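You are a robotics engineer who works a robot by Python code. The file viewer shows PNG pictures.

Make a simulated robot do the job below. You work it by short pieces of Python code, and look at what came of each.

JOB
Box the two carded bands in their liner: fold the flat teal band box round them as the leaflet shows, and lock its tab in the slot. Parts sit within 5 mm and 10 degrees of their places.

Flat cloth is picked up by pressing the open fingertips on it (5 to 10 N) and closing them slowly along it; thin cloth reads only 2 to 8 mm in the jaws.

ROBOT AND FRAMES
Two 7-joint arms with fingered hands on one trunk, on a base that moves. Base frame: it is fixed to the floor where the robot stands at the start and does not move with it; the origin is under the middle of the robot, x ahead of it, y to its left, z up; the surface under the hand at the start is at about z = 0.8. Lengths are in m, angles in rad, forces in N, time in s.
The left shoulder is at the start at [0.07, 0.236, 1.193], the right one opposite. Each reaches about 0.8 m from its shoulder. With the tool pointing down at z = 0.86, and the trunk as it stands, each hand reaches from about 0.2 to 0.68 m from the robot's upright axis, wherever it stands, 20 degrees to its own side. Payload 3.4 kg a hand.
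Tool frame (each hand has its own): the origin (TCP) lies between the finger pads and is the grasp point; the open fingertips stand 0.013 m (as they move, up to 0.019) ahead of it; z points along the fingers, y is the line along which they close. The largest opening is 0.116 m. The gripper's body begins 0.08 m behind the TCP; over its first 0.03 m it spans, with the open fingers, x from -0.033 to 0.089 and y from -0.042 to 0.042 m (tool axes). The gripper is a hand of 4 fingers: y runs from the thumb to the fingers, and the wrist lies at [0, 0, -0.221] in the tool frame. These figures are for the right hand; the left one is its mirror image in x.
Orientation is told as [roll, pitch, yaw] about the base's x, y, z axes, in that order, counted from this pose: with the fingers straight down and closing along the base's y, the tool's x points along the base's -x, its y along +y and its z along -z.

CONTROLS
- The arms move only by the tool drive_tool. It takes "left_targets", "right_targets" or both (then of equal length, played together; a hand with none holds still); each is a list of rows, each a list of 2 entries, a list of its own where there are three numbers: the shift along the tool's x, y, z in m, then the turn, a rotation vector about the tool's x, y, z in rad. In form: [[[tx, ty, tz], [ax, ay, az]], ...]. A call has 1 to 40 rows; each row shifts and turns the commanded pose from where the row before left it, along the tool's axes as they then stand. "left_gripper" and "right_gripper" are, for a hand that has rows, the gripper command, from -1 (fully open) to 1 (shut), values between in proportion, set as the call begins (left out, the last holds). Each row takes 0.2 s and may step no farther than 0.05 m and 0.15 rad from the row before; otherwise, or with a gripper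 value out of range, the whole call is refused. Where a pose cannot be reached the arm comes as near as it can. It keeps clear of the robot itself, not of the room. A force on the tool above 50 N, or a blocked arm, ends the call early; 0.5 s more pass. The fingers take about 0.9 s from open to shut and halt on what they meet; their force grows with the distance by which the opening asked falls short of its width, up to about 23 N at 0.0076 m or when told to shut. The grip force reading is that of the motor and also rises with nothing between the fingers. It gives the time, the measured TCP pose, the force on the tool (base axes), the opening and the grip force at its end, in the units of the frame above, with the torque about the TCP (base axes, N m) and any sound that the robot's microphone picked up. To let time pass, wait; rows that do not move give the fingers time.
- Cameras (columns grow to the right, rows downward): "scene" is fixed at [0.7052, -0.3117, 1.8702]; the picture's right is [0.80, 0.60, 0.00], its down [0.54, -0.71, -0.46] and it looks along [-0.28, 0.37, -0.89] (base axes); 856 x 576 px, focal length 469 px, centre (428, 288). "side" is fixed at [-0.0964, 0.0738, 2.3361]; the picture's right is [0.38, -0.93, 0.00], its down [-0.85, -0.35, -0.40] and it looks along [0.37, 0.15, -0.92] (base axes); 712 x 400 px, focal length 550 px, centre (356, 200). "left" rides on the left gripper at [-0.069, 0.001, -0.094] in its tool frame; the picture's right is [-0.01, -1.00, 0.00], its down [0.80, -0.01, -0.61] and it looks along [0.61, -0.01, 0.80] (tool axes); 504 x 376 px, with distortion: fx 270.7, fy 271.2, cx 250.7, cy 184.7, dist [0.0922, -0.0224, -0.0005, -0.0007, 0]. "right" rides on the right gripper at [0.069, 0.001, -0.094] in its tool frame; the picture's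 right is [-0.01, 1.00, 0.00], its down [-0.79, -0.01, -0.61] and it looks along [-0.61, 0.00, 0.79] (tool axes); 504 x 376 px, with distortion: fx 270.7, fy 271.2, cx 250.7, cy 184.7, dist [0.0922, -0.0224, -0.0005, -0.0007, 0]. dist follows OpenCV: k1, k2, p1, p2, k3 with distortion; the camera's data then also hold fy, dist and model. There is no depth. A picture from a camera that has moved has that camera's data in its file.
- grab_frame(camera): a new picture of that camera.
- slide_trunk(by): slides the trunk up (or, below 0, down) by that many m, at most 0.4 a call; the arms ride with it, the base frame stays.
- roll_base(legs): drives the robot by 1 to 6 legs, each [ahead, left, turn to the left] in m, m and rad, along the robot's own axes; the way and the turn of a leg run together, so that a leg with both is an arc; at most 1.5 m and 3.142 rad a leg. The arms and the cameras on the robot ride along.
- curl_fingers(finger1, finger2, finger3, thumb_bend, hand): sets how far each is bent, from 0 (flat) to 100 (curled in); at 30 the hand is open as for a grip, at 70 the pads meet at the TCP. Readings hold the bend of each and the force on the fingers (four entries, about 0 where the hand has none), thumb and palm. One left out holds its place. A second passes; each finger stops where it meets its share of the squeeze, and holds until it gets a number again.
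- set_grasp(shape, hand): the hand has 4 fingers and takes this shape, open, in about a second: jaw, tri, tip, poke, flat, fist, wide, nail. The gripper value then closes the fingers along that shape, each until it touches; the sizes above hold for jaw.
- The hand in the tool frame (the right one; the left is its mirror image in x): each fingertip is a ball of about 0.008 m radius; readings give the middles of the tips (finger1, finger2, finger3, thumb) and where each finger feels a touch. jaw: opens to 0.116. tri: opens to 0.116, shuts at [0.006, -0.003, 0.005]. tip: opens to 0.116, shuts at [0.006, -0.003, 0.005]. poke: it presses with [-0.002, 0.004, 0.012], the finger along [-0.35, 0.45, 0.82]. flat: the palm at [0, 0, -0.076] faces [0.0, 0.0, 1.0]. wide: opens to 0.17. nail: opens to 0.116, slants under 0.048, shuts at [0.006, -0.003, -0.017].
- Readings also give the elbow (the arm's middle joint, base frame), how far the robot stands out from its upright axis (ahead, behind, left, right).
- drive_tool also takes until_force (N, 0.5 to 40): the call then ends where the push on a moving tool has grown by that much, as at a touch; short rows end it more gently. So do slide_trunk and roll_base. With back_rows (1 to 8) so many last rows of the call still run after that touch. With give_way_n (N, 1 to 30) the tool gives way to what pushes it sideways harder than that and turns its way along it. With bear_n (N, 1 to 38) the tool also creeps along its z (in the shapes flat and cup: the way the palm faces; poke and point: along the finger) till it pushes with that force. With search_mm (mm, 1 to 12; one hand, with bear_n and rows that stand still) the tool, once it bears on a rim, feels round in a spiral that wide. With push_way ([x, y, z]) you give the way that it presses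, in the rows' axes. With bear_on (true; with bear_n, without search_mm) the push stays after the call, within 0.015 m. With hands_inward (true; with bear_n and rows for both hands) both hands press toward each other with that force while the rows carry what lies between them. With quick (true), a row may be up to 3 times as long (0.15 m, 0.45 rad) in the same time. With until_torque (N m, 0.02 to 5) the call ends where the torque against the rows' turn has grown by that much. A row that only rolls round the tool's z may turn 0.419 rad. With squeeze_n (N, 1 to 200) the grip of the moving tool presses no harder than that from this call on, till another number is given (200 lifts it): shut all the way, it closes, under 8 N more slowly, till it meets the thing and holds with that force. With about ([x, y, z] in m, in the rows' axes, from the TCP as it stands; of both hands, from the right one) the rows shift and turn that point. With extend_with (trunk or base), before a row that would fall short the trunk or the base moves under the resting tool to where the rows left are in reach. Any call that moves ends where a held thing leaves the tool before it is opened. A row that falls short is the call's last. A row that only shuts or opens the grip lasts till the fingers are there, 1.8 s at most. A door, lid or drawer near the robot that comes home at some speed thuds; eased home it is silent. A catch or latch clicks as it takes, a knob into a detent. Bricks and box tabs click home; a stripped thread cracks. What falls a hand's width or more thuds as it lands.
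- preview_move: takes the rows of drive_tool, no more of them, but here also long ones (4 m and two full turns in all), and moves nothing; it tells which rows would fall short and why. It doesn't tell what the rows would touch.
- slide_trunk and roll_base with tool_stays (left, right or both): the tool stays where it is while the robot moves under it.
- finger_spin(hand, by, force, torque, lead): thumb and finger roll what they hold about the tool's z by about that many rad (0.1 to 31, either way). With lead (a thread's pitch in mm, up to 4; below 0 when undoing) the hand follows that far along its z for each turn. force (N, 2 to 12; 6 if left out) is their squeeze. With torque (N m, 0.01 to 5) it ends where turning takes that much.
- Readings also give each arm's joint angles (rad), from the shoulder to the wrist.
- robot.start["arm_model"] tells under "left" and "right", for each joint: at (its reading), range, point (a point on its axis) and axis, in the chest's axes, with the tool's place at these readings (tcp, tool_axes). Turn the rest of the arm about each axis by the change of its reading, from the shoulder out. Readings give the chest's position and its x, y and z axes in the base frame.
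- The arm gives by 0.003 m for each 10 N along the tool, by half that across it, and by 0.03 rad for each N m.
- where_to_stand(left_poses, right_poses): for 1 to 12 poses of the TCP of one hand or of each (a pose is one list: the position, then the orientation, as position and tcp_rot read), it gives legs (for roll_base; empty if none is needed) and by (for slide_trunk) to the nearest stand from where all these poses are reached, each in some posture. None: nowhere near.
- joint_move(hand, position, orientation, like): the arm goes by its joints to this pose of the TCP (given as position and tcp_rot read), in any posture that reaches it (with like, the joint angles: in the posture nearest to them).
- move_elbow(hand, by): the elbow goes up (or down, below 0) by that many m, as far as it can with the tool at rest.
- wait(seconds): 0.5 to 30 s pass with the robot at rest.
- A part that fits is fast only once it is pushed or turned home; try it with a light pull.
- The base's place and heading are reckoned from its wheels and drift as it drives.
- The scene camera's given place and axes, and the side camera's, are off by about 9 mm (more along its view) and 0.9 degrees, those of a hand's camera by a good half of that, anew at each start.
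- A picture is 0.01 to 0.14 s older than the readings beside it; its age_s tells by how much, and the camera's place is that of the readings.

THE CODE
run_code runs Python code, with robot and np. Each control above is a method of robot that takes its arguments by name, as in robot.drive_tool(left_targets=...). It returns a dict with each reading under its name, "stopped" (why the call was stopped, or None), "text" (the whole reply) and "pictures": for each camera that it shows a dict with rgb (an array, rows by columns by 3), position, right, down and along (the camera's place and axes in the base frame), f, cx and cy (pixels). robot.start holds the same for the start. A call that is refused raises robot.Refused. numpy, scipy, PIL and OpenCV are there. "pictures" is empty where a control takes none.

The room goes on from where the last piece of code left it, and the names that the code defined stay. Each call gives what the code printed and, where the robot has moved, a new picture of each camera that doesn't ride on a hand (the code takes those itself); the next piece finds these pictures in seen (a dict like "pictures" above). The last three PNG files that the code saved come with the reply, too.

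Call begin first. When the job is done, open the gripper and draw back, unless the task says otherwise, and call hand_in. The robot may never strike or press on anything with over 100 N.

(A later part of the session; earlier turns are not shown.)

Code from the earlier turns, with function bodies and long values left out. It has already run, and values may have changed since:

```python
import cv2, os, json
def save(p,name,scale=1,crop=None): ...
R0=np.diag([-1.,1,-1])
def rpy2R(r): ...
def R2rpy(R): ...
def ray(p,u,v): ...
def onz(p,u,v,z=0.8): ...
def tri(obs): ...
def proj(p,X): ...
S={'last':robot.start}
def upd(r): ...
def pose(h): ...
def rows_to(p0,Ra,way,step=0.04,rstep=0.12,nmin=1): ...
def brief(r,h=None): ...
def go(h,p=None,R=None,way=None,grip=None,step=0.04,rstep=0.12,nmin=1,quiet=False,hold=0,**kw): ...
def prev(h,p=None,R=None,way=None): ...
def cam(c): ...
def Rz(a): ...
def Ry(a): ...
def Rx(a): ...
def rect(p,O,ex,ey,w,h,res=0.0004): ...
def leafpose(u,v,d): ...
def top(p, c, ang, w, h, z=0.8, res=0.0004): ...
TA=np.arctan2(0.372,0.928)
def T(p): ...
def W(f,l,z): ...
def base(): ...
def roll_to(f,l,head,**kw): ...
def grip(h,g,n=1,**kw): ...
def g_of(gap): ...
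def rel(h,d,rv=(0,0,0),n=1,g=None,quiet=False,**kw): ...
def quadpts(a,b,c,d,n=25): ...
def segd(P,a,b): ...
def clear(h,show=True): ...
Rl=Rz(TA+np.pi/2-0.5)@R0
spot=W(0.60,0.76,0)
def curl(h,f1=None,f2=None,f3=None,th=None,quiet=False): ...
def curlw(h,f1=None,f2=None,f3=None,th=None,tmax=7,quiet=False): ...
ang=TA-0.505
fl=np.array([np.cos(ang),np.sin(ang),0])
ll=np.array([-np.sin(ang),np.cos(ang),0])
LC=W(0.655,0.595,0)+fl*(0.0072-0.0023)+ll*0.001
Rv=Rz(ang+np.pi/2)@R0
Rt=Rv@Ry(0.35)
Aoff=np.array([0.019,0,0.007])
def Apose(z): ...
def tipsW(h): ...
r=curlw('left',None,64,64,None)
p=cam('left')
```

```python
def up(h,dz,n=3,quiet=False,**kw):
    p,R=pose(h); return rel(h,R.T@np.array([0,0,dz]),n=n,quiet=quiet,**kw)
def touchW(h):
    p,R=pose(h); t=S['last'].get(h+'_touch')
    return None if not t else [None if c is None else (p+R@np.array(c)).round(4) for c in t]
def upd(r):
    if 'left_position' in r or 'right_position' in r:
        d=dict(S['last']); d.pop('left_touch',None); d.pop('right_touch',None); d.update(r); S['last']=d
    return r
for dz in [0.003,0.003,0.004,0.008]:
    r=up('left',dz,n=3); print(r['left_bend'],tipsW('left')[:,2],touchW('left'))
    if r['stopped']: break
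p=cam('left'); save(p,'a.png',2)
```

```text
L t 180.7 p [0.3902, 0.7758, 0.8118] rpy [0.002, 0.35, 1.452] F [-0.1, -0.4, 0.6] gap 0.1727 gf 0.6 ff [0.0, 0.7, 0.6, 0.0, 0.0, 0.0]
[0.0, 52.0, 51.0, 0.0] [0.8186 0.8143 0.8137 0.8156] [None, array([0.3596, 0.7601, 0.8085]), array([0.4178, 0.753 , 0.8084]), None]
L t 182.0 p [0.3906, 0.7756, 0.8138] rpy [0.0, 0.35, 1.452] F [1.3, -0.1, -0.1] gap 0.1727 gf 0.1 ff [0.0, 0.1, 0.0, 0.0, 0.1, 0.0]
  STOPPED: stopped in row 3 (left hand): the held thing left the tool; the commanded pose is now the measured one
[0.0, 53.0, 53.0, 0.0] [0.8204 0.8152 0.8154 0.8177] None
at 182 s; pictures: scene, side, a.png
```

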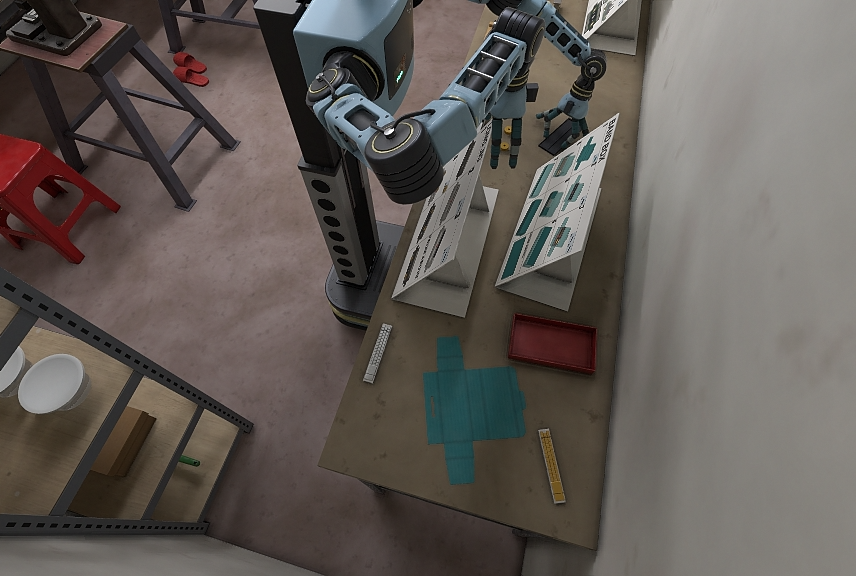

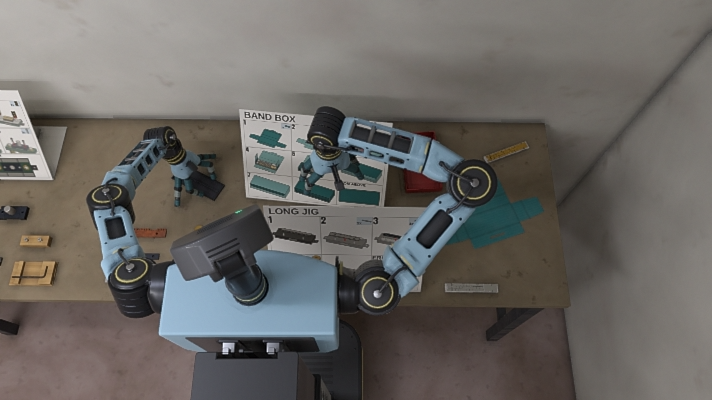

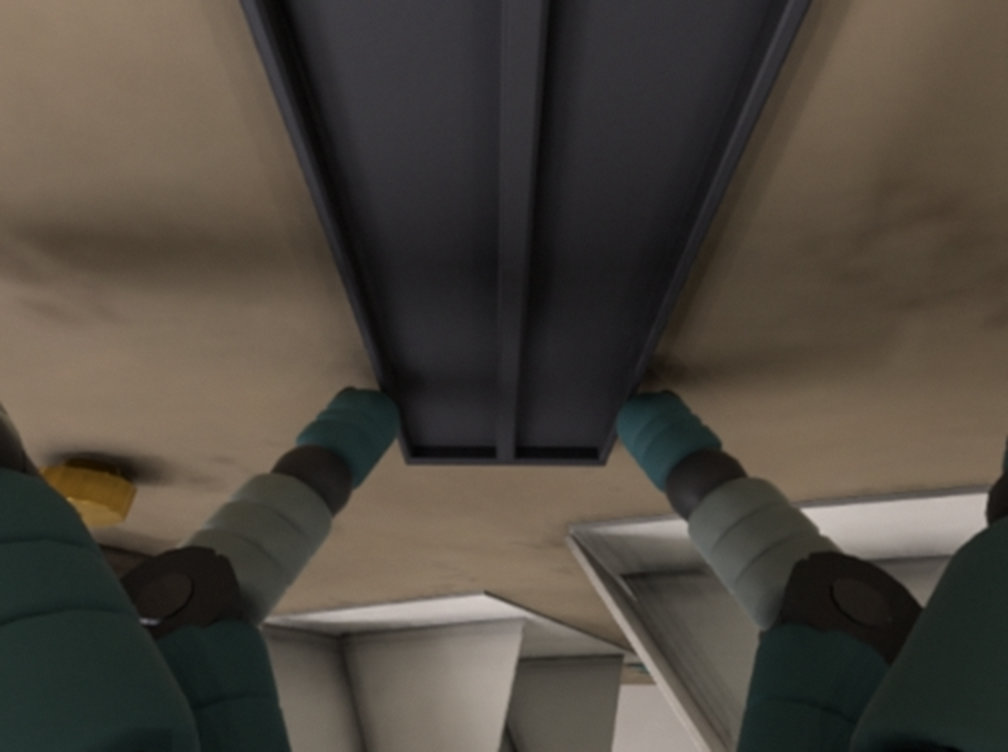

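```python
up('left',-0.0008,n=1)
r=curlw('left',None,66,66,None); print(tipsW('left')[:,2],touchW('left'))
r=upd(robot.wait(seconds=1)); brief(r,'left'); print(r['left_bend'],tipsW('left')[:,2],touchW('left'),r['left_fingertips'])
p=cam('left'); save(p,'a.png',2)
```

```text
L t 183.3 p [0.3891, 0.7764, 0.8123] rpy [0.0, 0.35, 1.452] F [0.5, -0.1, 2.1] gap 0.1727 gf 0.7 ff [0.0, 0.9, 1.2, 0.0, 0.1, 0.0]
curl 184.9 [0.0, 54.0, 54.0, 0.0] [[-0.0183, 0.0955, -0.0137], [0.0193, 0.031, 0.006], [0.0192, -0.0312, 0.0063], [-0.0184, -0.0925, -0.0109]] ff [0.0, 1.2, 2.5, 0.0, 0.1, 0.0] F [-0.5, 0.7, 3.3] [None, [0.0157, 0.0291, 0.0122], [0.016, -0.0312, 0.012], None] 
[0.819  0.8136 0.8134 0.8167] [None, array([0.3582, 0.7612, 0.8065]), array([0.4181, 0.7539, 0.8069]), None]
L t 185.9 p [0.3893, 0.7766, 0.8126] rpy [-0.002, 0.352, 1.453] F [-0.3, 0.1, 3.7] gap 0.1727 gf 2.2 ff [0.0, 1.3, 2.6, 0.0, 0.0, 0.0]
[0.0, 54.0, 54.0, 0.0] [0.819  0.8136 0.8134 0.8167] [None, array([0.3583, 0.7611, 0.8063]), array([0.4168, 0.7542, 0.8067]), None] [[-0.0183, 0.0955, -0.0137], [0.0193, 0.031, 0.006], [0.0192, -0.0312, 0.0063], [-0.0184, -0.0925, -0.0109]]
at 186 s; pictures: scene, side, a.png
```

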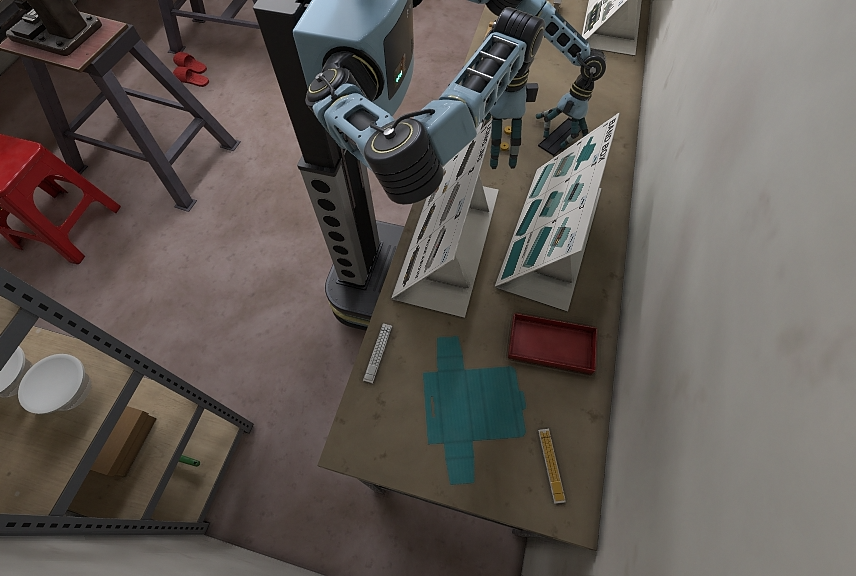

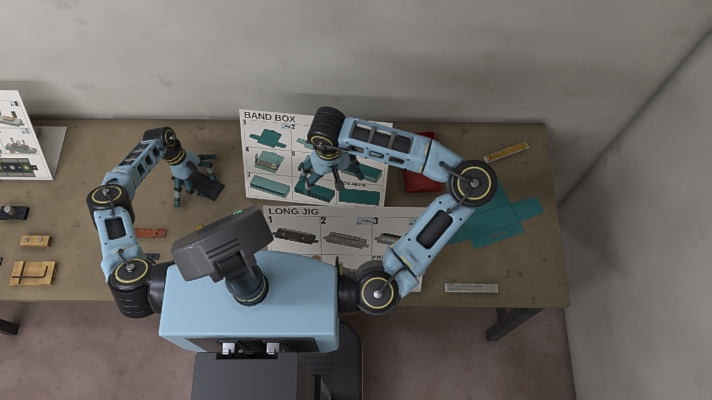

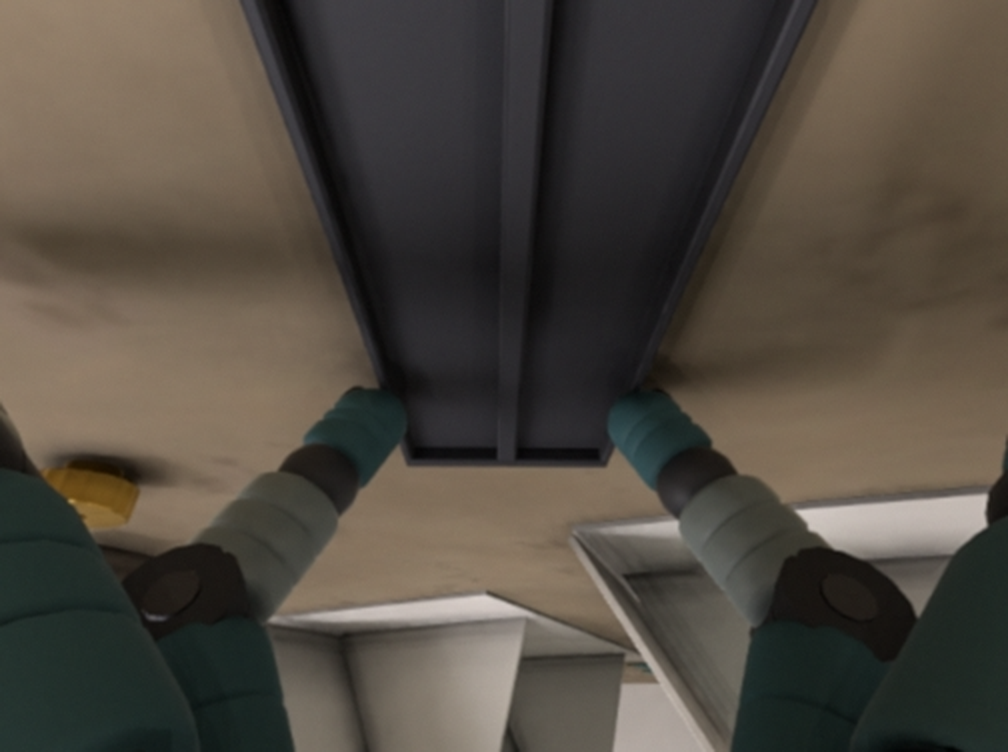

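```python
for i in range(3):
    up('left',0.0007,n=1,quiet=True)
    r=curlw('left',None,66,66,None,quiet=True); 
    tp=np.array(r['left_fingertips']); print(r['left_position'][2],r['left_contact_force'],r['left_finger forces'],tp[1:3,1],tipsW('left')[1:3,2],r.get('left_touch'),r['stopped'])
    if tp[1,1]-tp[2,1]<0.057: break
p=cam('left'); save(p,'a.png',2)
```

```text
0.8124 [-0.5, -0.2, 2.4] [0.0, 1.8, 0.9, 0.0, 0.1, 0.0] [ 0.031  -0.0315] [0.8135 0.8137] [None, [0.0153, 0.0289, 0.0119], [0.0157, -0.031, 0.0118], None] None
0.8137 [-0.1, 0.9, 2.3] [0.1, 1.0, 0.9, 0.0, 0.0, 0.1] [ 0.0275 -0.0301] [0.8152 0.815 ] [None, [0.0158, 0.0278, 0.0127], [0.0154, -0.03, 0.0129], None] None
0.8142 [1.2, 0.1, 1.9] [0.0, 1.5, 1.8, 0.0, 0.0, 0.0] [ 0.0276 -0.0288] [0.8153 0.815 ] [None, [0.0147, 0.0277, 0.0139], [0.0173, -0.0303, 0.0132], None] None
at 192 s; pictures: scene, side, a.png
```

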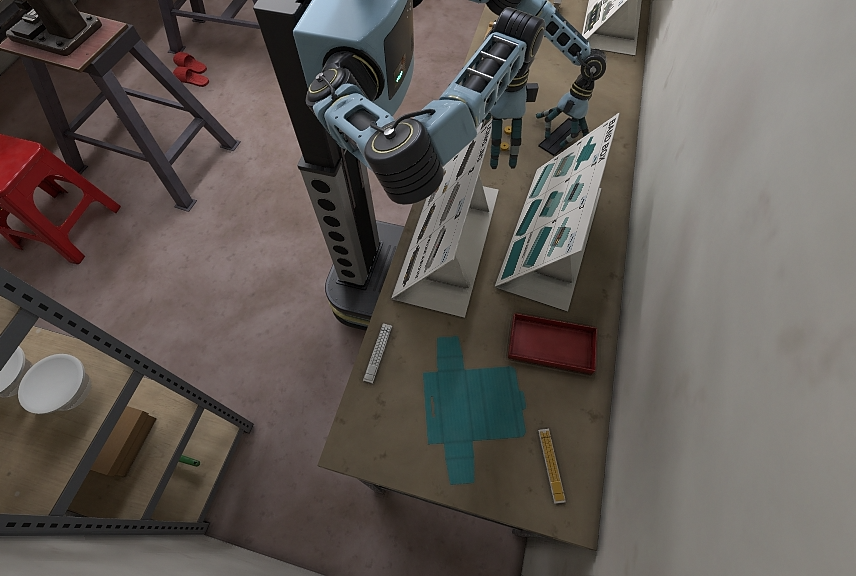

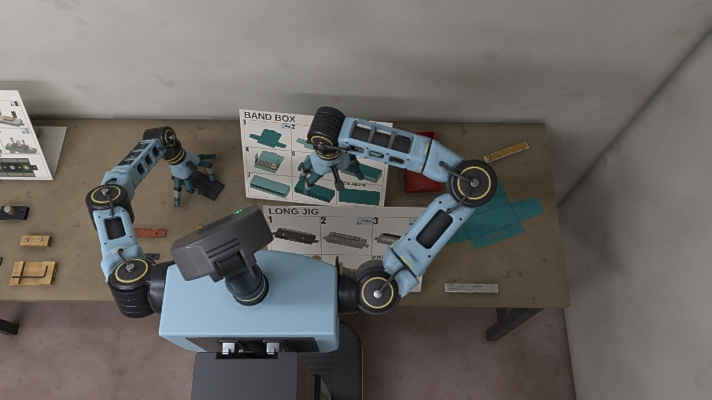

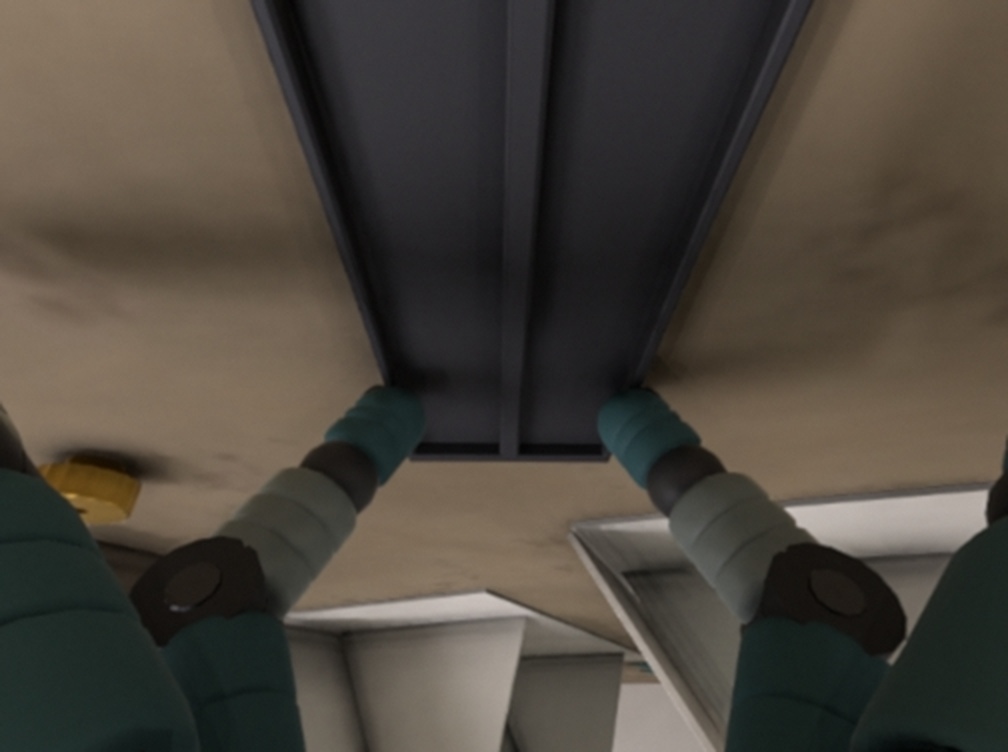

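```python
r=curlw('left',None,66,66,None)
for dz in [0.001,0.002,0.005,0.010]:
    r=up('left',dz,n=3); print(r['left_bend'],tipsW('left')[:,2],r.get('left_touch'))
    if r['stopped']: break
p=cam('left'); save(p,'a.png',2)
```

```text
curl 193.5 [0.0, 57.0, 56.0, 0.0] [[-0.0183, 0.0955, -0.0137], [0.0193, 0.0276, 0.0059], [0.019, -0.0288, 0.0061], [-0.0184, -0.0925, -0.0109]] ff [0.0, 2.5, 2.3, 0.0, 0.1, 0.1] F [-0.4, 0.8, 2.3] [None, [0.0158, 0.0276, 0.014], [0.0167, -0.03, 0.015], None] 
L t 194.2 p [0.3898, 0.7765, 0.8148] rpy [0.003, 0.351, 1.452] F [-0.3, -0.4, 1.3] gap 0.1727 gf 1.8 ff [0.1, 2.2, 2.2, 0.0, 0.1, 0.0]
[0.0, 57.0, 56.0, 0.0] [0.8216 0.816  0.8155 0.8184] [None, [0.0159, 0.0281, 0.0142], [0.0159, -0.0299, 0.0153], None]
L t 195.1 p [0.3898, 0.778, 0.8178] rpy [0.0, 0.349, 1.454] F [-0.4, -0.5, -0.2] gap 0.1727 gf 1.0 ff [0.0, 1.6, 1.7, 0.0, 0.0, 0.0]
[0.0, 57.0, 56.0, 0.0] [0.8244 0.8189 0.8182 0.8218] [None, [0.0159, 0.0288, 0.0146], [0.0162, -0.0309, 0.0149], None]
L t 196.1 p [0.3889, 0.7751, 0.8221] rpy [-0.001, 0.349, 1.454] F [0.0, -0.4, -0.7] gap 0.1727 gf 1.5 ff [0.0, 1.6, 1.5, 0.1, 0.1, 0.0]
[0.0, 57.0, 56.0, 0.0] [0.8286 0.8231 0.8225 0.8261] [None, [0.0161, 0.0291, 0.0152], [0.0152, -0.031, 0.0146], None]
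L t 197.4 p [0.3888, 0.7765, 0.832] rpy [-0.001, 0.349, 1.454] F [0.0, -0.7, 0.3] gap 0.1727 gf 1.2 ff [0.0, 1.5, 1.5, 0.0, 0.0, 0.1]
[0.0, 57.0, 56.0, 0.0] [0.8385 0.8328 0.8324 0.836 ] [None, [0.0149, 0.0286, 0.0144], [0.016, -0.0318, 0.0155], None]
at 197 s; pictures: scene, side, a.png
```

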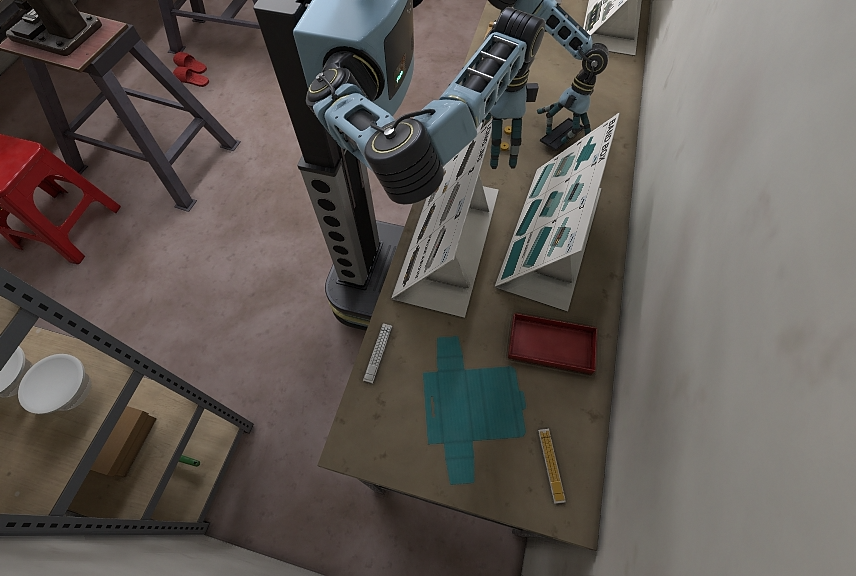

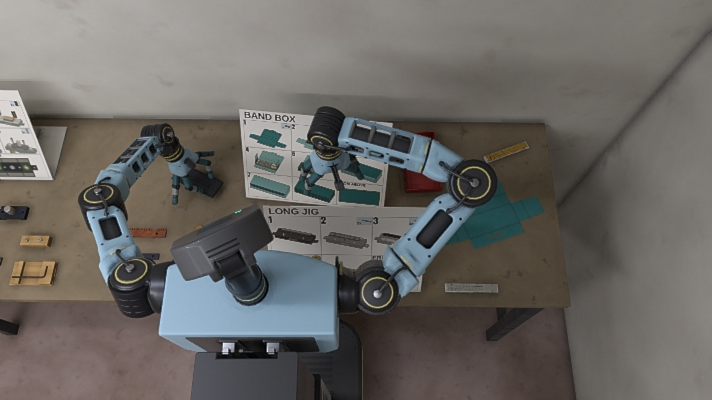

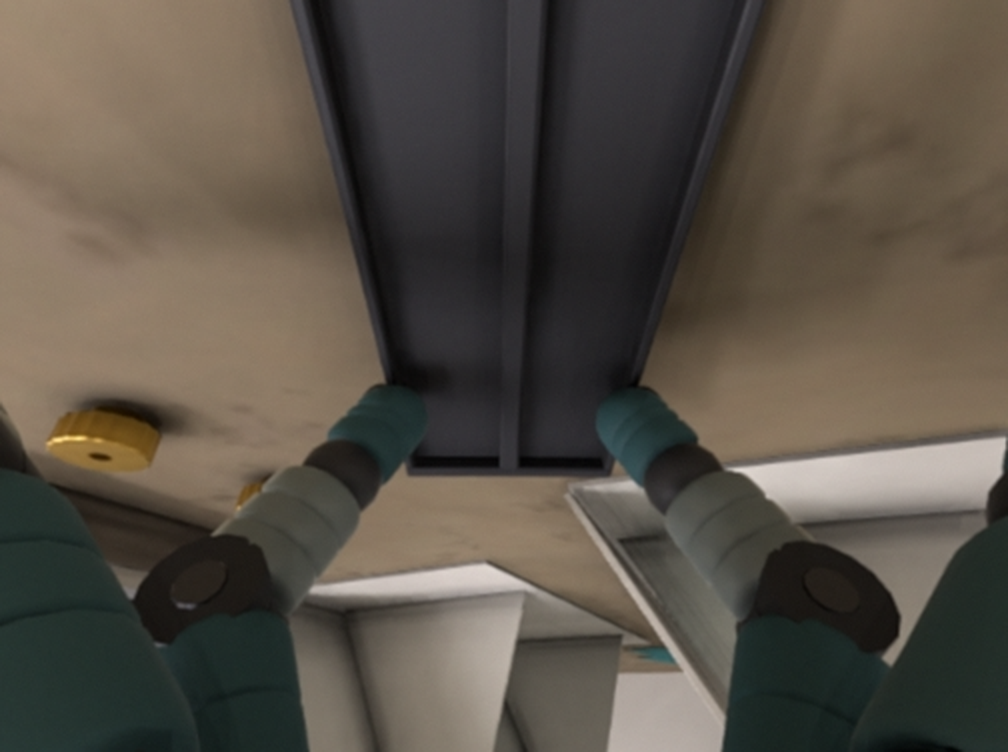

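```python
r=upd(robot.drive_tool(left_targets=[[[0,0,0],[0,0.024,0]]]*4,about=[0.016,0,0.015])); brief(r,'left')
if not r['stopped']:
    r=curlw('left',42,None,None,42)
    r=curlw('left',60,None,None,60); print(tipsW('left')[:,2],touchW('left'))
p=cam('left'); save(p,'a.png',2)
```

```text
L t 198.6 p [0.3894, 0.7769, 0.8294] rpy [-0.002, 0.445, 1.454] F [0.0, 0.0, 0.3] gap 0.1727 gf 1.3 ff [0.0, 1.5, 1.5, 0.0, 0.0, 0.0]
curl 201.1 [11.0, 57.0, 56.0, 21.0] [[-0.0191, 0.0832, -0.0053], [0.0189, 0.0264, 0.006], [0.0187, -0.0284, 0.0064], [-0.0177, -0.0714, 0.0036]] ff [0.0, 1.6, 1.5, 0.0, 0.1, 0.1] F [0.1, -0.2, 0.0] [None, [0.0146, 0.0291, 0.0146], [0.0148, -0.0312, 0.0159], None] 
curl 203.2 [26.0, 57.0, 56.0, 33.0] [[-0.019, 0.0701, 0.0044], [0.0189, 0.0264, 0.006], [0.0187, -0.0284, 0.0064], [-0.0181, -0.0469, 0.0089]] ff [0.1, 1.5, 1.5, 0.0, 0.1, 0.0] F [-0.4, -0.6, 0.4] [None, [0.0151, 0.0287, 0.0155], [0.015, -0.0311, 0.0148], None] 
[0.8171 0.832  0.8316 0.8135] [None, array([0.3583, 0.7601, 0.8218]), array([0.4178, 0.7535, 0.8224]), None]
at 203 s; pictures: scene, side, a.png
```

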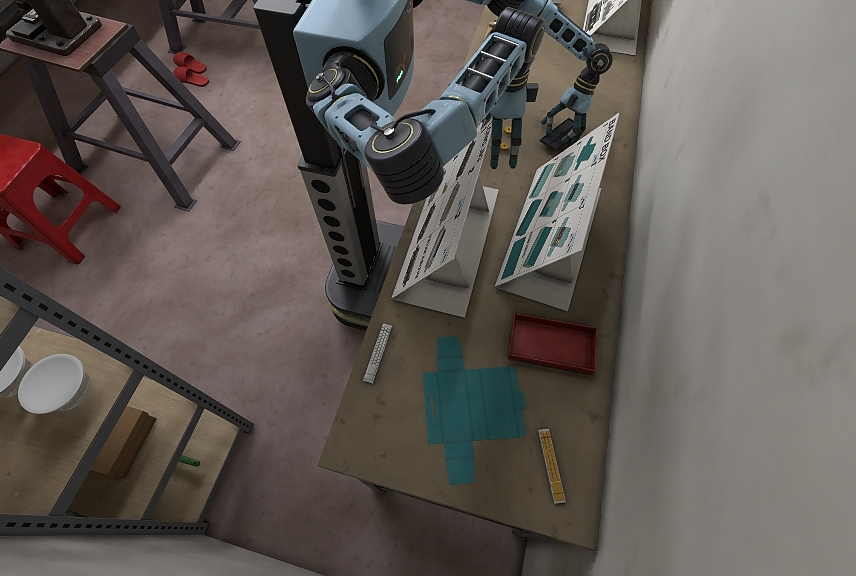

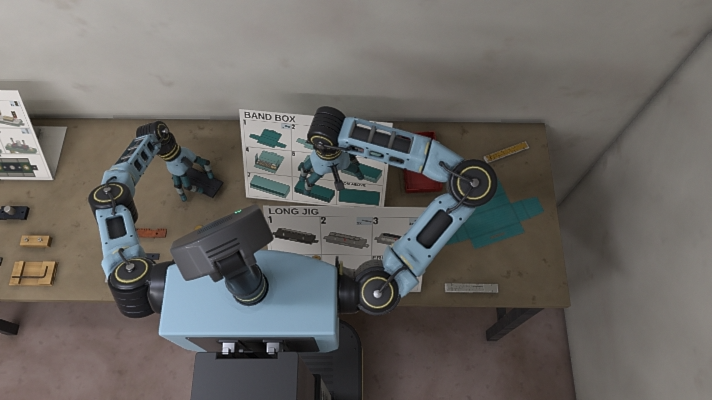

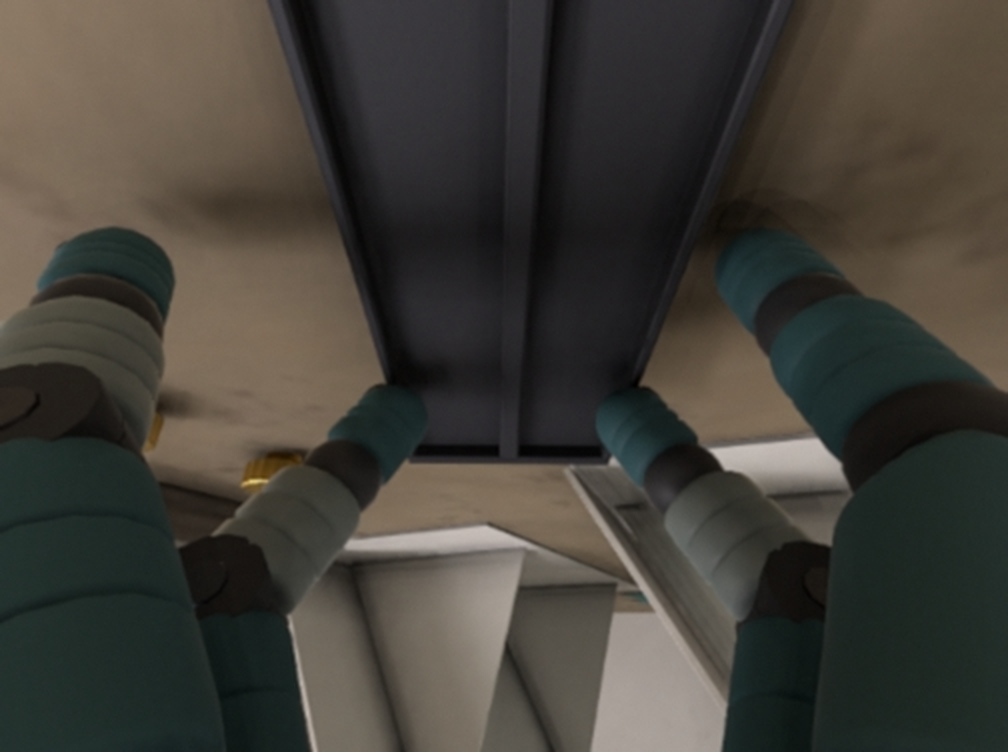

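```python
r=upd(robot.wait(seconds=0.5)); print(r['left_bend'],r['left_fingertips'],r['left_finger forces'])
for i in range(3):
    r=curl('left',43,None,None,None)
    if r['left_fingertips'][0][1]<0.05: break
p=cam('left'); save(p,'a.png',2)
```

```text
[26.0, 57.0, 56.0, 33.0] [[-0.019, 0.0701, 0.0044], [0.0189, 0.0264, 0.006], [0.0187, -0.0284, 0.0064], [-0.0181, -0.0469, 0.0089]] [0.0, 1.5, 1.5, 0.1, 0.0, 0.1]
curl [24.0, 56.0, 56.0, 37.0] [[-0.0186, 0.0715, 0.0017], [0.0197, 0.0264, 0.0069], [0.0187, -0.0284, 0.0064], [-0.0188, -0.036, 0.0096]] ff [0.1, 2.3, 1.2, 0.0, 1.3, 0.0] F [0.4, 0.2, -0.3] [None, [0.0155, 0.0308, 0.0146], [0.0174, -0.0299, 0.0147], [-0.0179, -0.0291, 0.0092]] 
curl [28.0, 56.0, 57.0, 37.0] [[-0.0193, 0.0673, 0.0043], [0.0197, 0.0264, 0.0069], [0.0188, -0.0273, 0.0065], [-0.0188, -0.036, 0.0096]] ff [0.1, 2.3, 1.1, 0.1, 1.2, 0.0] F [0.0, 0.3, -0.6] [None, [0.0141, 0.0299, 0.0149], [0.0171, -0.0299, 0.0152], [-0.0173, -0.0286, 0.0091]] 
curl [30.0, 56.0, 57.0, 37.0] [[-0.0193, 0.0659, 0.0029], [0.0197, 0.0264, 0.0069], [0.019, -0.0264, 0.0071], [-0.0188, -0.036, 0.0096]] ff [0.0, 2.4, 1.2, 0.1, 1.1, 0.0] F [1.0, 0.7, -0.2] [None, [0.0139, 0.0301, 0.015], [0.0174, -0.0306, 0.0145], [-0.018, -0.0288, 0.0095]]
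at 207 s; pictures: scene, side, a.png
```

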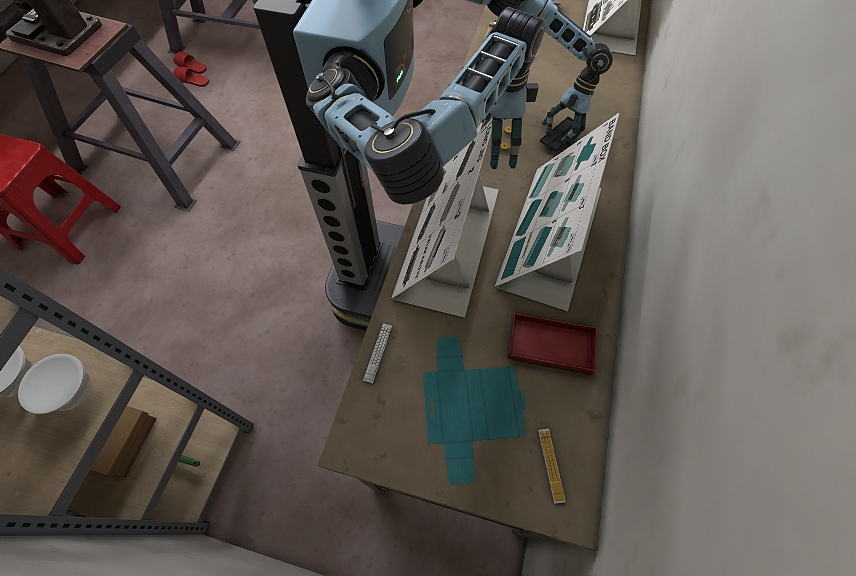

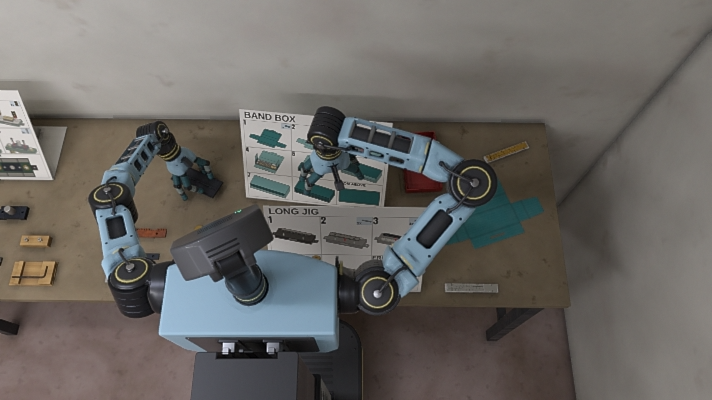

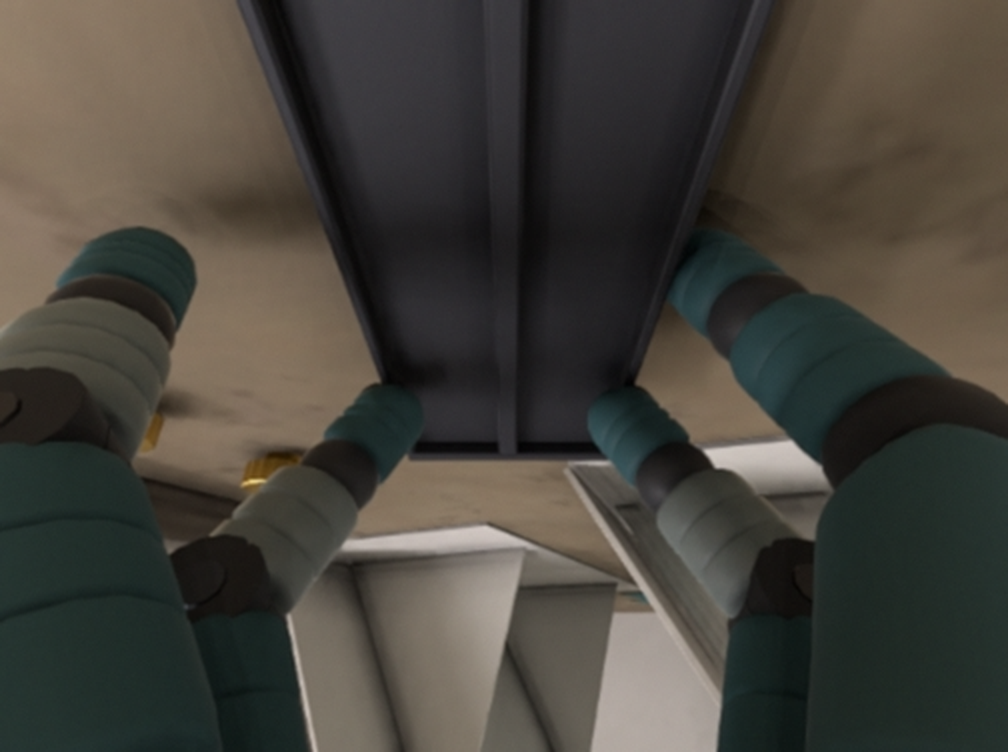

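```python
for i in range(14):
    r=curl('left',62,None,None,None)
    if r['left_finger forces'][0]>0.8 or r['stopped']: break
p=cam('left'); save(p,'a.png',2)
```

```text
curl [40.0, 59.0, 59.0, 59.0] [[-0.0185, 0.0517, 0.0086], [0.0192, 0.0227, 0.0058], [0.0192, -0.0221, 0.0065], [-0.0195, -0.0348, 0.0095]] ff [0.0, 0.0, 0.0, 0.0, 0.0, 0.0] F [-0.1, 0.0, -0.2] None 
curl [52.0, 59.0, 59.0, 59.0] [[-0.0198, 0.0344, 0.0103], [0.0192, 0.0227, 0.0058], [0.0192, -0.0221, 0.0065], [-0.0195, -0.0348, 0.0095]] ff [0.6, 0.1, 0.0, 0.1, 0.4, 0.0] F [0.4, -0.4, 1.2] [[-0.0219, 0.0282, 0.0144], None, None, [-0.0211, -0.0304, 0.0146]] 
curl [53.0, 59.0, 59.0, 60.0] [[-0.0191, 0.032, 0.0104], [0.0192, 0.0227, 0.0058], [0.0192, -0.0221, 0.0065], [-0.0181, -0.0342, 0.0082]] ff [1.1, 0.1, 0.0, 0.1, 1.0, 0.0] F [-0.5, 0.8, 1.7] [[-0.0221, 0.0277, 0.0152], None, None, [-0.0211, -0.032, 0.0147]]
at 210 s; pictures: scene, side, a.png
```

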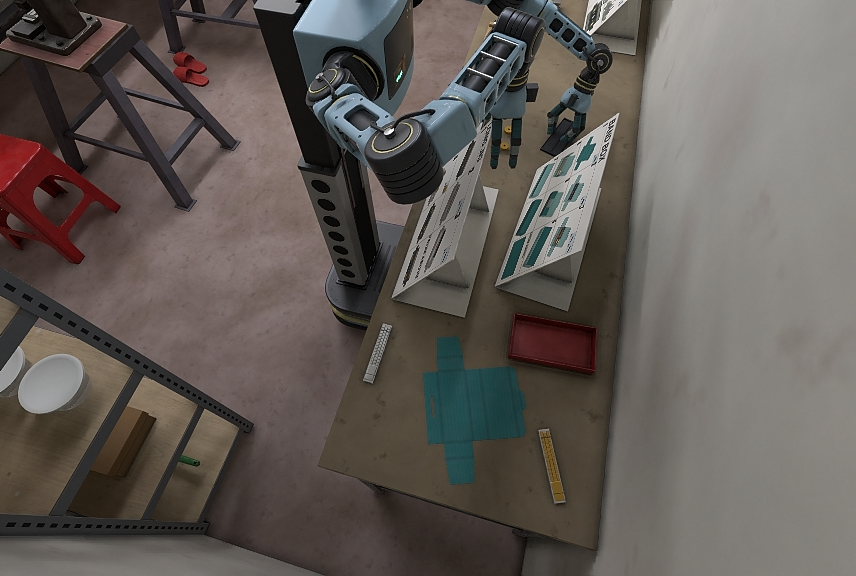

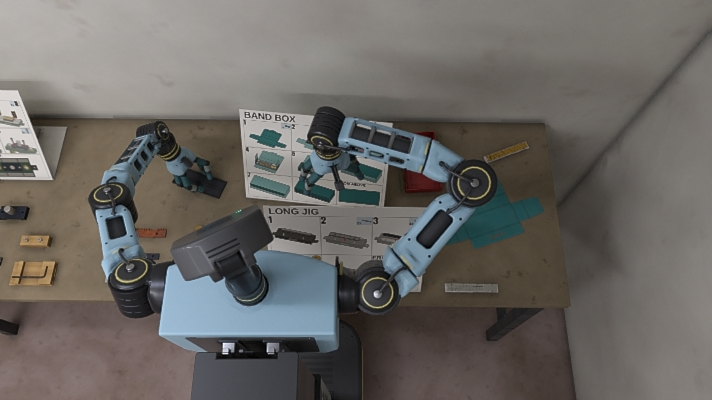

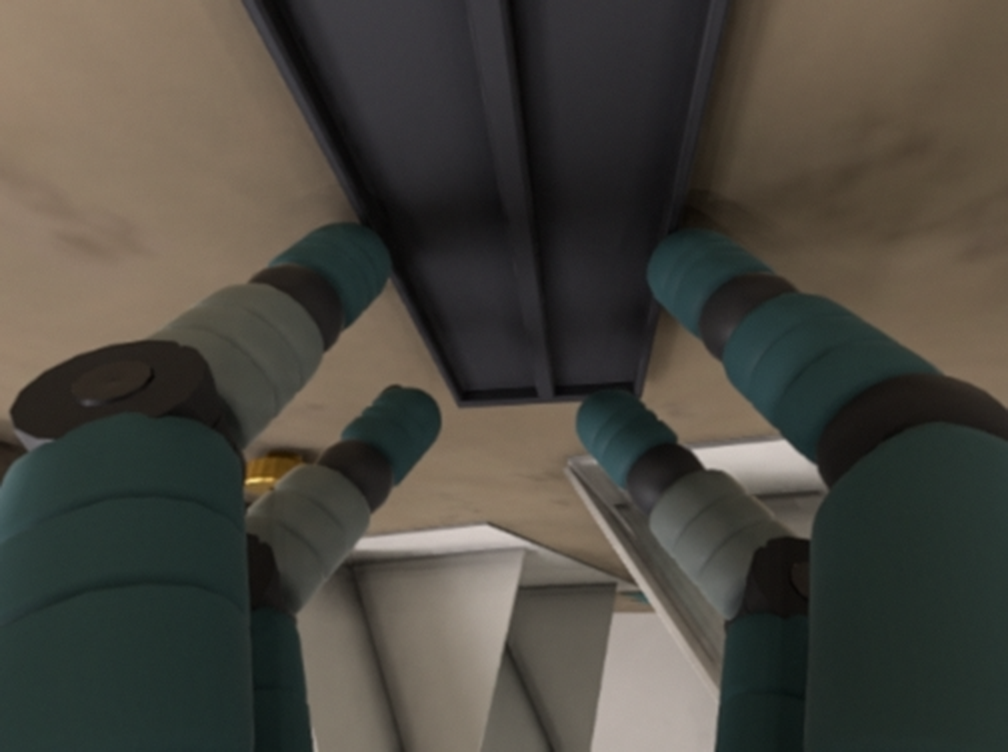

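```python
curl('left',40,45,45,40,quiet=True)
up('left',0.05,n=4)
curlw('left',0,46,46,0)
for i in range(5): curl('left',38,None,None,38)
r=upd(robot.wait(seconds=1)); print(r['left_bend'],r['left_fingertips'])
for i in range(2): curl('left',45,None,None,45)
r=upd(robot.wait(seconds=1)); print(r['left_bend'],r['left_fingertips'])
curl('left',60,None,None,60)
```

```text
L t 213.4 p [0.3883, 0.7773, 0.8792] rpy [0.002, 0.445, 1.451] F [-0.4, 0.2, 0.1] gap 0.0854 gf 0.2 ff [0.0, 0.0, 0.0, 0.0, 0.1, 0.1]
curl 218.4 [12.0, 46.0, 46.0, 1.0] [[-0.0191, 0.0822, -0.0056], [0.0191, 0.0424, 0.0053], [0.0185, -0.0427, 0.0055], [-0.0186, -0.0922, -0.0119]] ff [0.1, 0.1, 0.0, 0.0, 0.0, 0.0] F [0.2, -0.8, 0.8] None 
curl [23.0, 46.0, 46.0, 30.0] [[-0.0192, 0.0733, 0.0015], [0.0191, 0.0424, 0.0053], [0.0185, -0.0427, 0.0055], [-0.0184, -0.0713, 0.0021]] ff [0.0, 0.0, 0.0, 0.1, 0.1, 0.0] F [0.0, -0.3, 0.3] None 
curl [31.0, 46.0, 46.0, 36.0] [[-0.0192, 0.0653, 0.0037], [0.0191, 0.0424, 0.0053], [0.0185, -0.0427, 0.0055], [-0.018, -0.0578, 0.0039]] ff [0.1, 0.1, 0.0, 0.0, 0.0, 0.0] F [-0.9, -1.1, 0.2] None 
curl [36.0, 46.0, 46.0, 39.0] [[-0.0192, 0.0569, 0.0039], [0.0191, 0.0424, 0.0053], [0.0185, -0.0427, 0.0055], [-0.0183, -0.0548, 0.0036]] ff [0.0, 0.0, 0.0, 0.0, 0.0, 0.1] F [0.4, 0.5, 0.3] None 
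curl [38.0, 46.0, 46.0, 39.0] [[-0.0185, 0.0548, 0.0046], [0.0191, 0.0424, 0.0053], [0.0185, -0.0427, 0.0055], [-0.0183, -0.0548, 0.0036]] ff [0.1, 0.0, 0.0, 0.0, 0.0, 0.0] F [-0.2, 0.1, 0.0] None 
curl [38.0, 46.0, 46.0, 39.0] [[-0.0185, 0.0548, 0.0046], [0.0191, 0.0424, 0.0053], [0.0185, -0.0427, 0.0055], [-0.0183, -0.0548, 0.0036]] ff [0.0, 0.0, 0.0, 0.0, 0.1, 0.0] F [-0.2, -0.3, -0.6] None 
[38.0, 46.0, 46.0, 39.0] [[-0.0185, 0.0548, 0.0046], [0.0191, 0.0424, 0.0053], [0.0185, -0.0427, 0.0055], [-0.0183, -0.0548, 0.0036]]
curl [43.0, 46.0, 46.0, 46.0] [[-0.019, 0.0466, 0.0048], [0.0191, 0.0424, 0.0053], [0.0185, -0.0427, 0.0055], [-0.018, -0.0444, 0.0039]] ff [0.0, 0.0, 0.1, 0.0, 0.0, 0.1] F [-0.9, -1.0, 1.1] None 
curl [44.0, 46.0, 46.0, 46.0] [[-0.0195, 0.0456, 0.0059], [0.0191, 0.0424, 0.0053], [0.0185, -0.0427, 0.0055], [-0.018, -0.0444, 0.0039]] ff [0.0, 0.1, 0.0, 0.1, 0.0, 0.0] F [0.0, -0.5, -0.7] None 
[44.0, 46.0, 46.0, 46.0] [[-0.0187, 0.0454, 0.0049], [0.0191, 0.0424, 0.0053], [0.0185, -0.0427, 0.0055], [-0.018, -0.0444, 0.0039]]
curl [55.0, 46.0, 46.0, 60.0] [[-0.0192, 0.0286, 0.0048], [0.0191, 0.0424, 0.0053], [0.0185, -0.0427, 0.0055], [-0.0172, -0.0239, 0.0051]] ff [0.0, 0.0, 0.1, 0.0, 0.0, 0.0] F [-0.1, -0.3, -0.5] None
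at 230 s; pictures: scene, side
```

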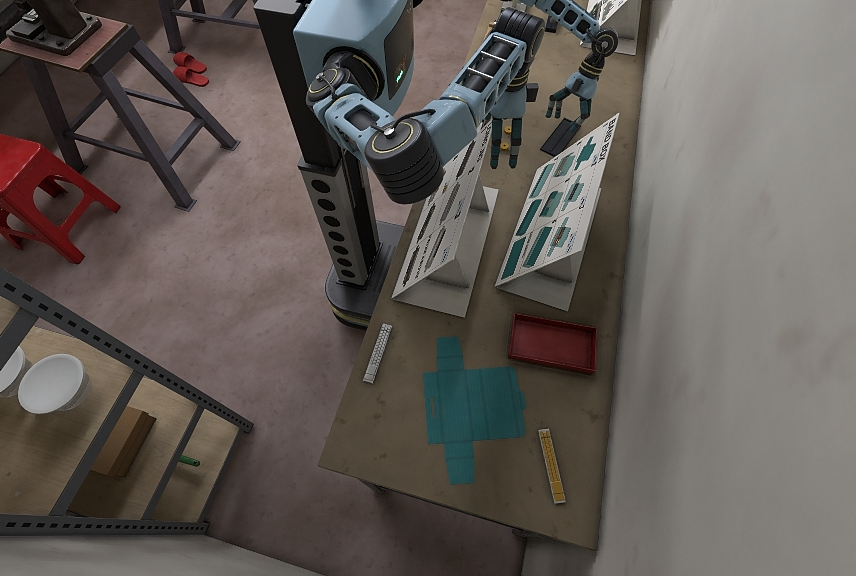

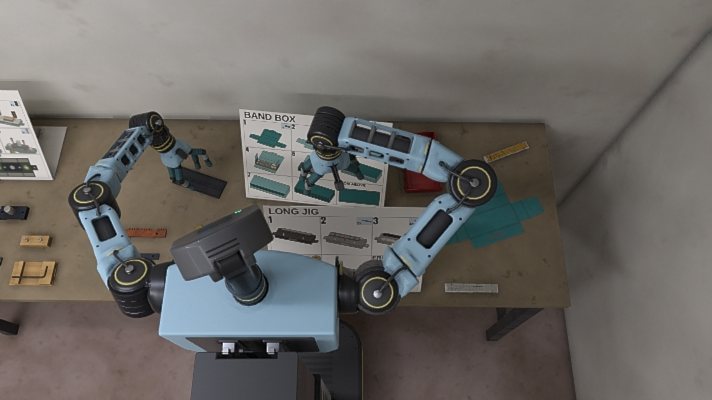

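```python
upd(robot.set_grasp(shape='wide',hand='left'))
grip('left',-1,squeeze_n=10)
ang=TA-0.36
Rv=Rz(ang+np.pi/2)@R0
c=W(0.66,0.59,0)
go('left',c+np.array([0,0,0.90])+Rz(ang+np.pi/2)@np.array([0.05,0,0]),Rv)
def find_rect(p,c,ang,z,maskf,w=0.26,h=0.16,res=0.0003,name=None):
    im=top(p,c,ang,w,h,z=z,res=res); m=maskf(im).astype('u1')
    m=cv2.morphologyEx(m,cv2.MORPH_OPEN,np.ones((5,5),'u1')); m=cv2.morphologyEx(m,cv2.MORPH_CLOSE,np.ones((9,9),'u1'))
    n,lab,st,cen=cv2.connectedComponentsWithStats(m)
    k=min([i for i in range(1,n) if st[i,4]>3000],key=lambda i:np.hypot(cen[i,0]-m.shape[1]/2,cen[i,1]-m.shape[0]/2))
    pts=np.argwhere(lab==k)[:,::-1].astype('f4'); (cx,cy),(a,b),th=cv2.minAreaRect(pts)
    bx=cv2.boxPoints(((cx,cy),(a,b),th))
    if a<b: a,b=b,a; th-=90
    th=(th+90)%180-90
    f=np.array([np.cos(ang),np.sin(ang),0]); rt=np.array([np.sin(ang),-np.cos(ang),0])
    C=np.array([c[0],c[1],0])+rt*(cx*res-w/2)+f*(h/2-cy*res)
    if name: im=im.copy(); cv2.polylines(im,[bx.astype('i4')],True,(255,0,0),1); save(im,name)
    print('rect',T(C),'ang',round(ang-np.radians(th),4),'size',round(a*res,4),round(b*res,4))
    return C,ang-np.radians(th)
dark=lambda im:(im[...,0].astype(int)-im[...,2]<4)&(im.max(2)<110)&(im.max(2)>8)&(im[...,1].astype(int)-im[...,0]<8)
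p=cam('left'); LC,ang=find_rect(p,c,ang,0.812,dark,name='b.png')
```

```text
L t 233.3 p [0.392, 0.8431, 0.9004] rpy [-0.004, 0.0, 1.596] F [-0.1, -0.5, -0.3] gap 0.1695 gf 0.2 ff [0.0, 0.0, 0.1, 0.0, 0.0, 0.0]
rect [0.661 0.588 0.   ] ang 0.0251 size 0.161 0.0595
at 233 s; pictures: scene, side, b.png
```

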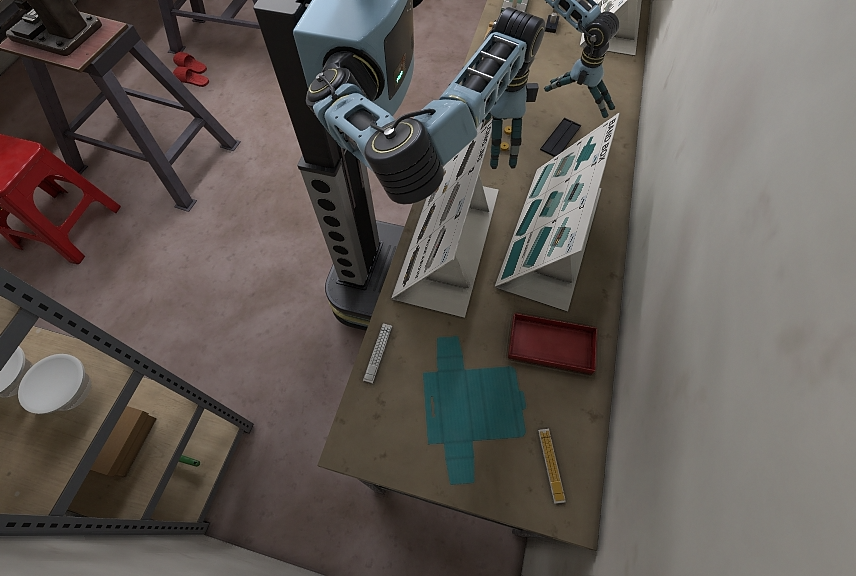

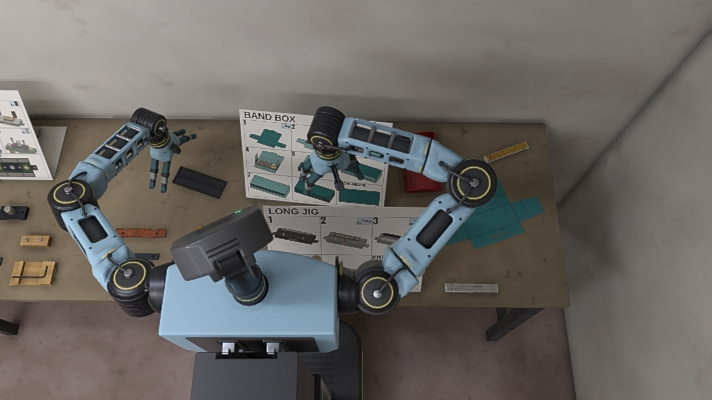

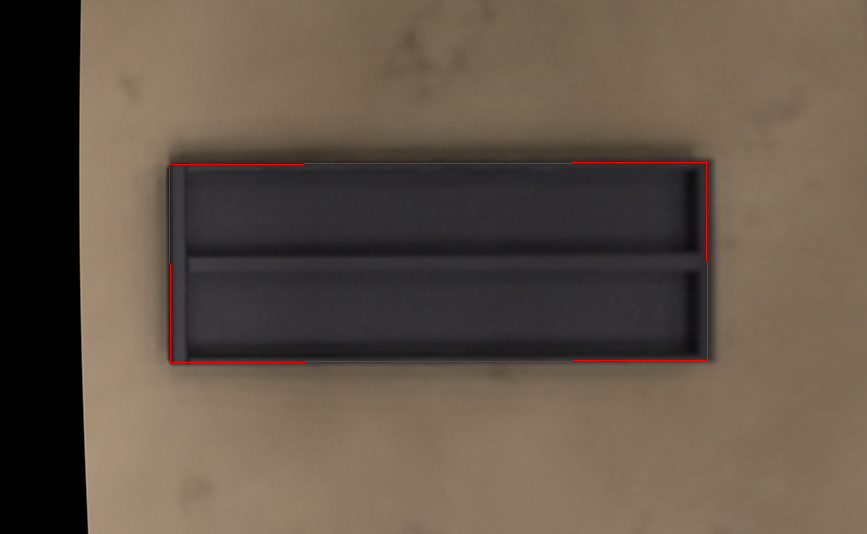

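```python
upd(robot.set_grasp(shape='jaw',hand='left'))
curlw('left',0,45,45,0); curlw('left',0,45,45,0)
fl=np.array([np.cos(ang),np.sin(ang),0]); ll=np.array([-np.sin(ang),np.cos(ang),0])
LC=LC-fl*0.002
Rv=Rz(ang+np.pi/2)@R0; Rt=Rv@Ry(0.40)
Aoff=np.array([0.019,0,0.006])
go('left',way=[(Apose(0.87),Rt),(Apose(0.825),Rt)],step=0.02,quiet=True)
go('left',Apose(0.8145),Rt,step=0.004); print(tipsW('left'))
for i in range(3):
    r=curlw('left',None,66,66,None)
    tp=np.array(r['left_fingertips']); print(tipsW('left')[1:3,2])
    if tp[1,1]-tp[2,1]<0.0575: break
p=cam('left'); save(p,'a.png',2)
```

```text
curl 239.2 [0.0, 45.0, 45.0, 0.0] [[-0.019, 0.0918, -0.011], [0.0186, 0.0444, 0.0043], [0.0196, -0.044, 0.0054], [-0.018, -0.0919, -0.0113]] ff [0.0, 0.0, 0.0, 0.1, 0.1, 0.0] F [-0.6, -0.1, 0.6] None 
curl 240.7 [0.0, 45.0, 45.0, 0.0] [[-0.019, 0.0918, -0.011], [0.0186, 0.0444, 0.0043], [0.0196, -0.044, 0.0054], [-0.018, -0.0919, -0.0113]] ff [0.0, 0.0, 0.1, 0.0, 0.0, 0.0] F [-0.1, 0.6, 0.8] None 
L t 243.9 p [0.3923, 0.7692, 0.815] rpy [-0.001, 0.399, 1.6] F [-1.0, 0.5, 0.3] gap 0.1685 gf 0.1 ff [0.0, 0.0, 0.0, 0.0, 0.0, 0.0]
[[0.2999 0.7883 0.8177]
 [0.3485 0.7491 0.8182]
 [0.4369 0.7504 0.8177]
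 [0.4835 0.7929 0.8185]]
curl 246.1 [0.0, 56.0, 56.0, 0.0] [[-0.019, 0.0918, -0.011], [0.0188, 0.0279, 0.0055], [0.0188, -0.028, 0.0061], [-0.018, -0.0919, -0.0113]] ff [0.1, 2.3, 2.2, 0.0, 0.0, 0.0] F [-0.7, 0.0, 0.8] [None, [0.0153, 0.0294, 0.0148], [0.0151, -0.03, 0.0146], None] 
[0.8175 0.8171]
at 246 s; pictures: scene, side, a.png
```

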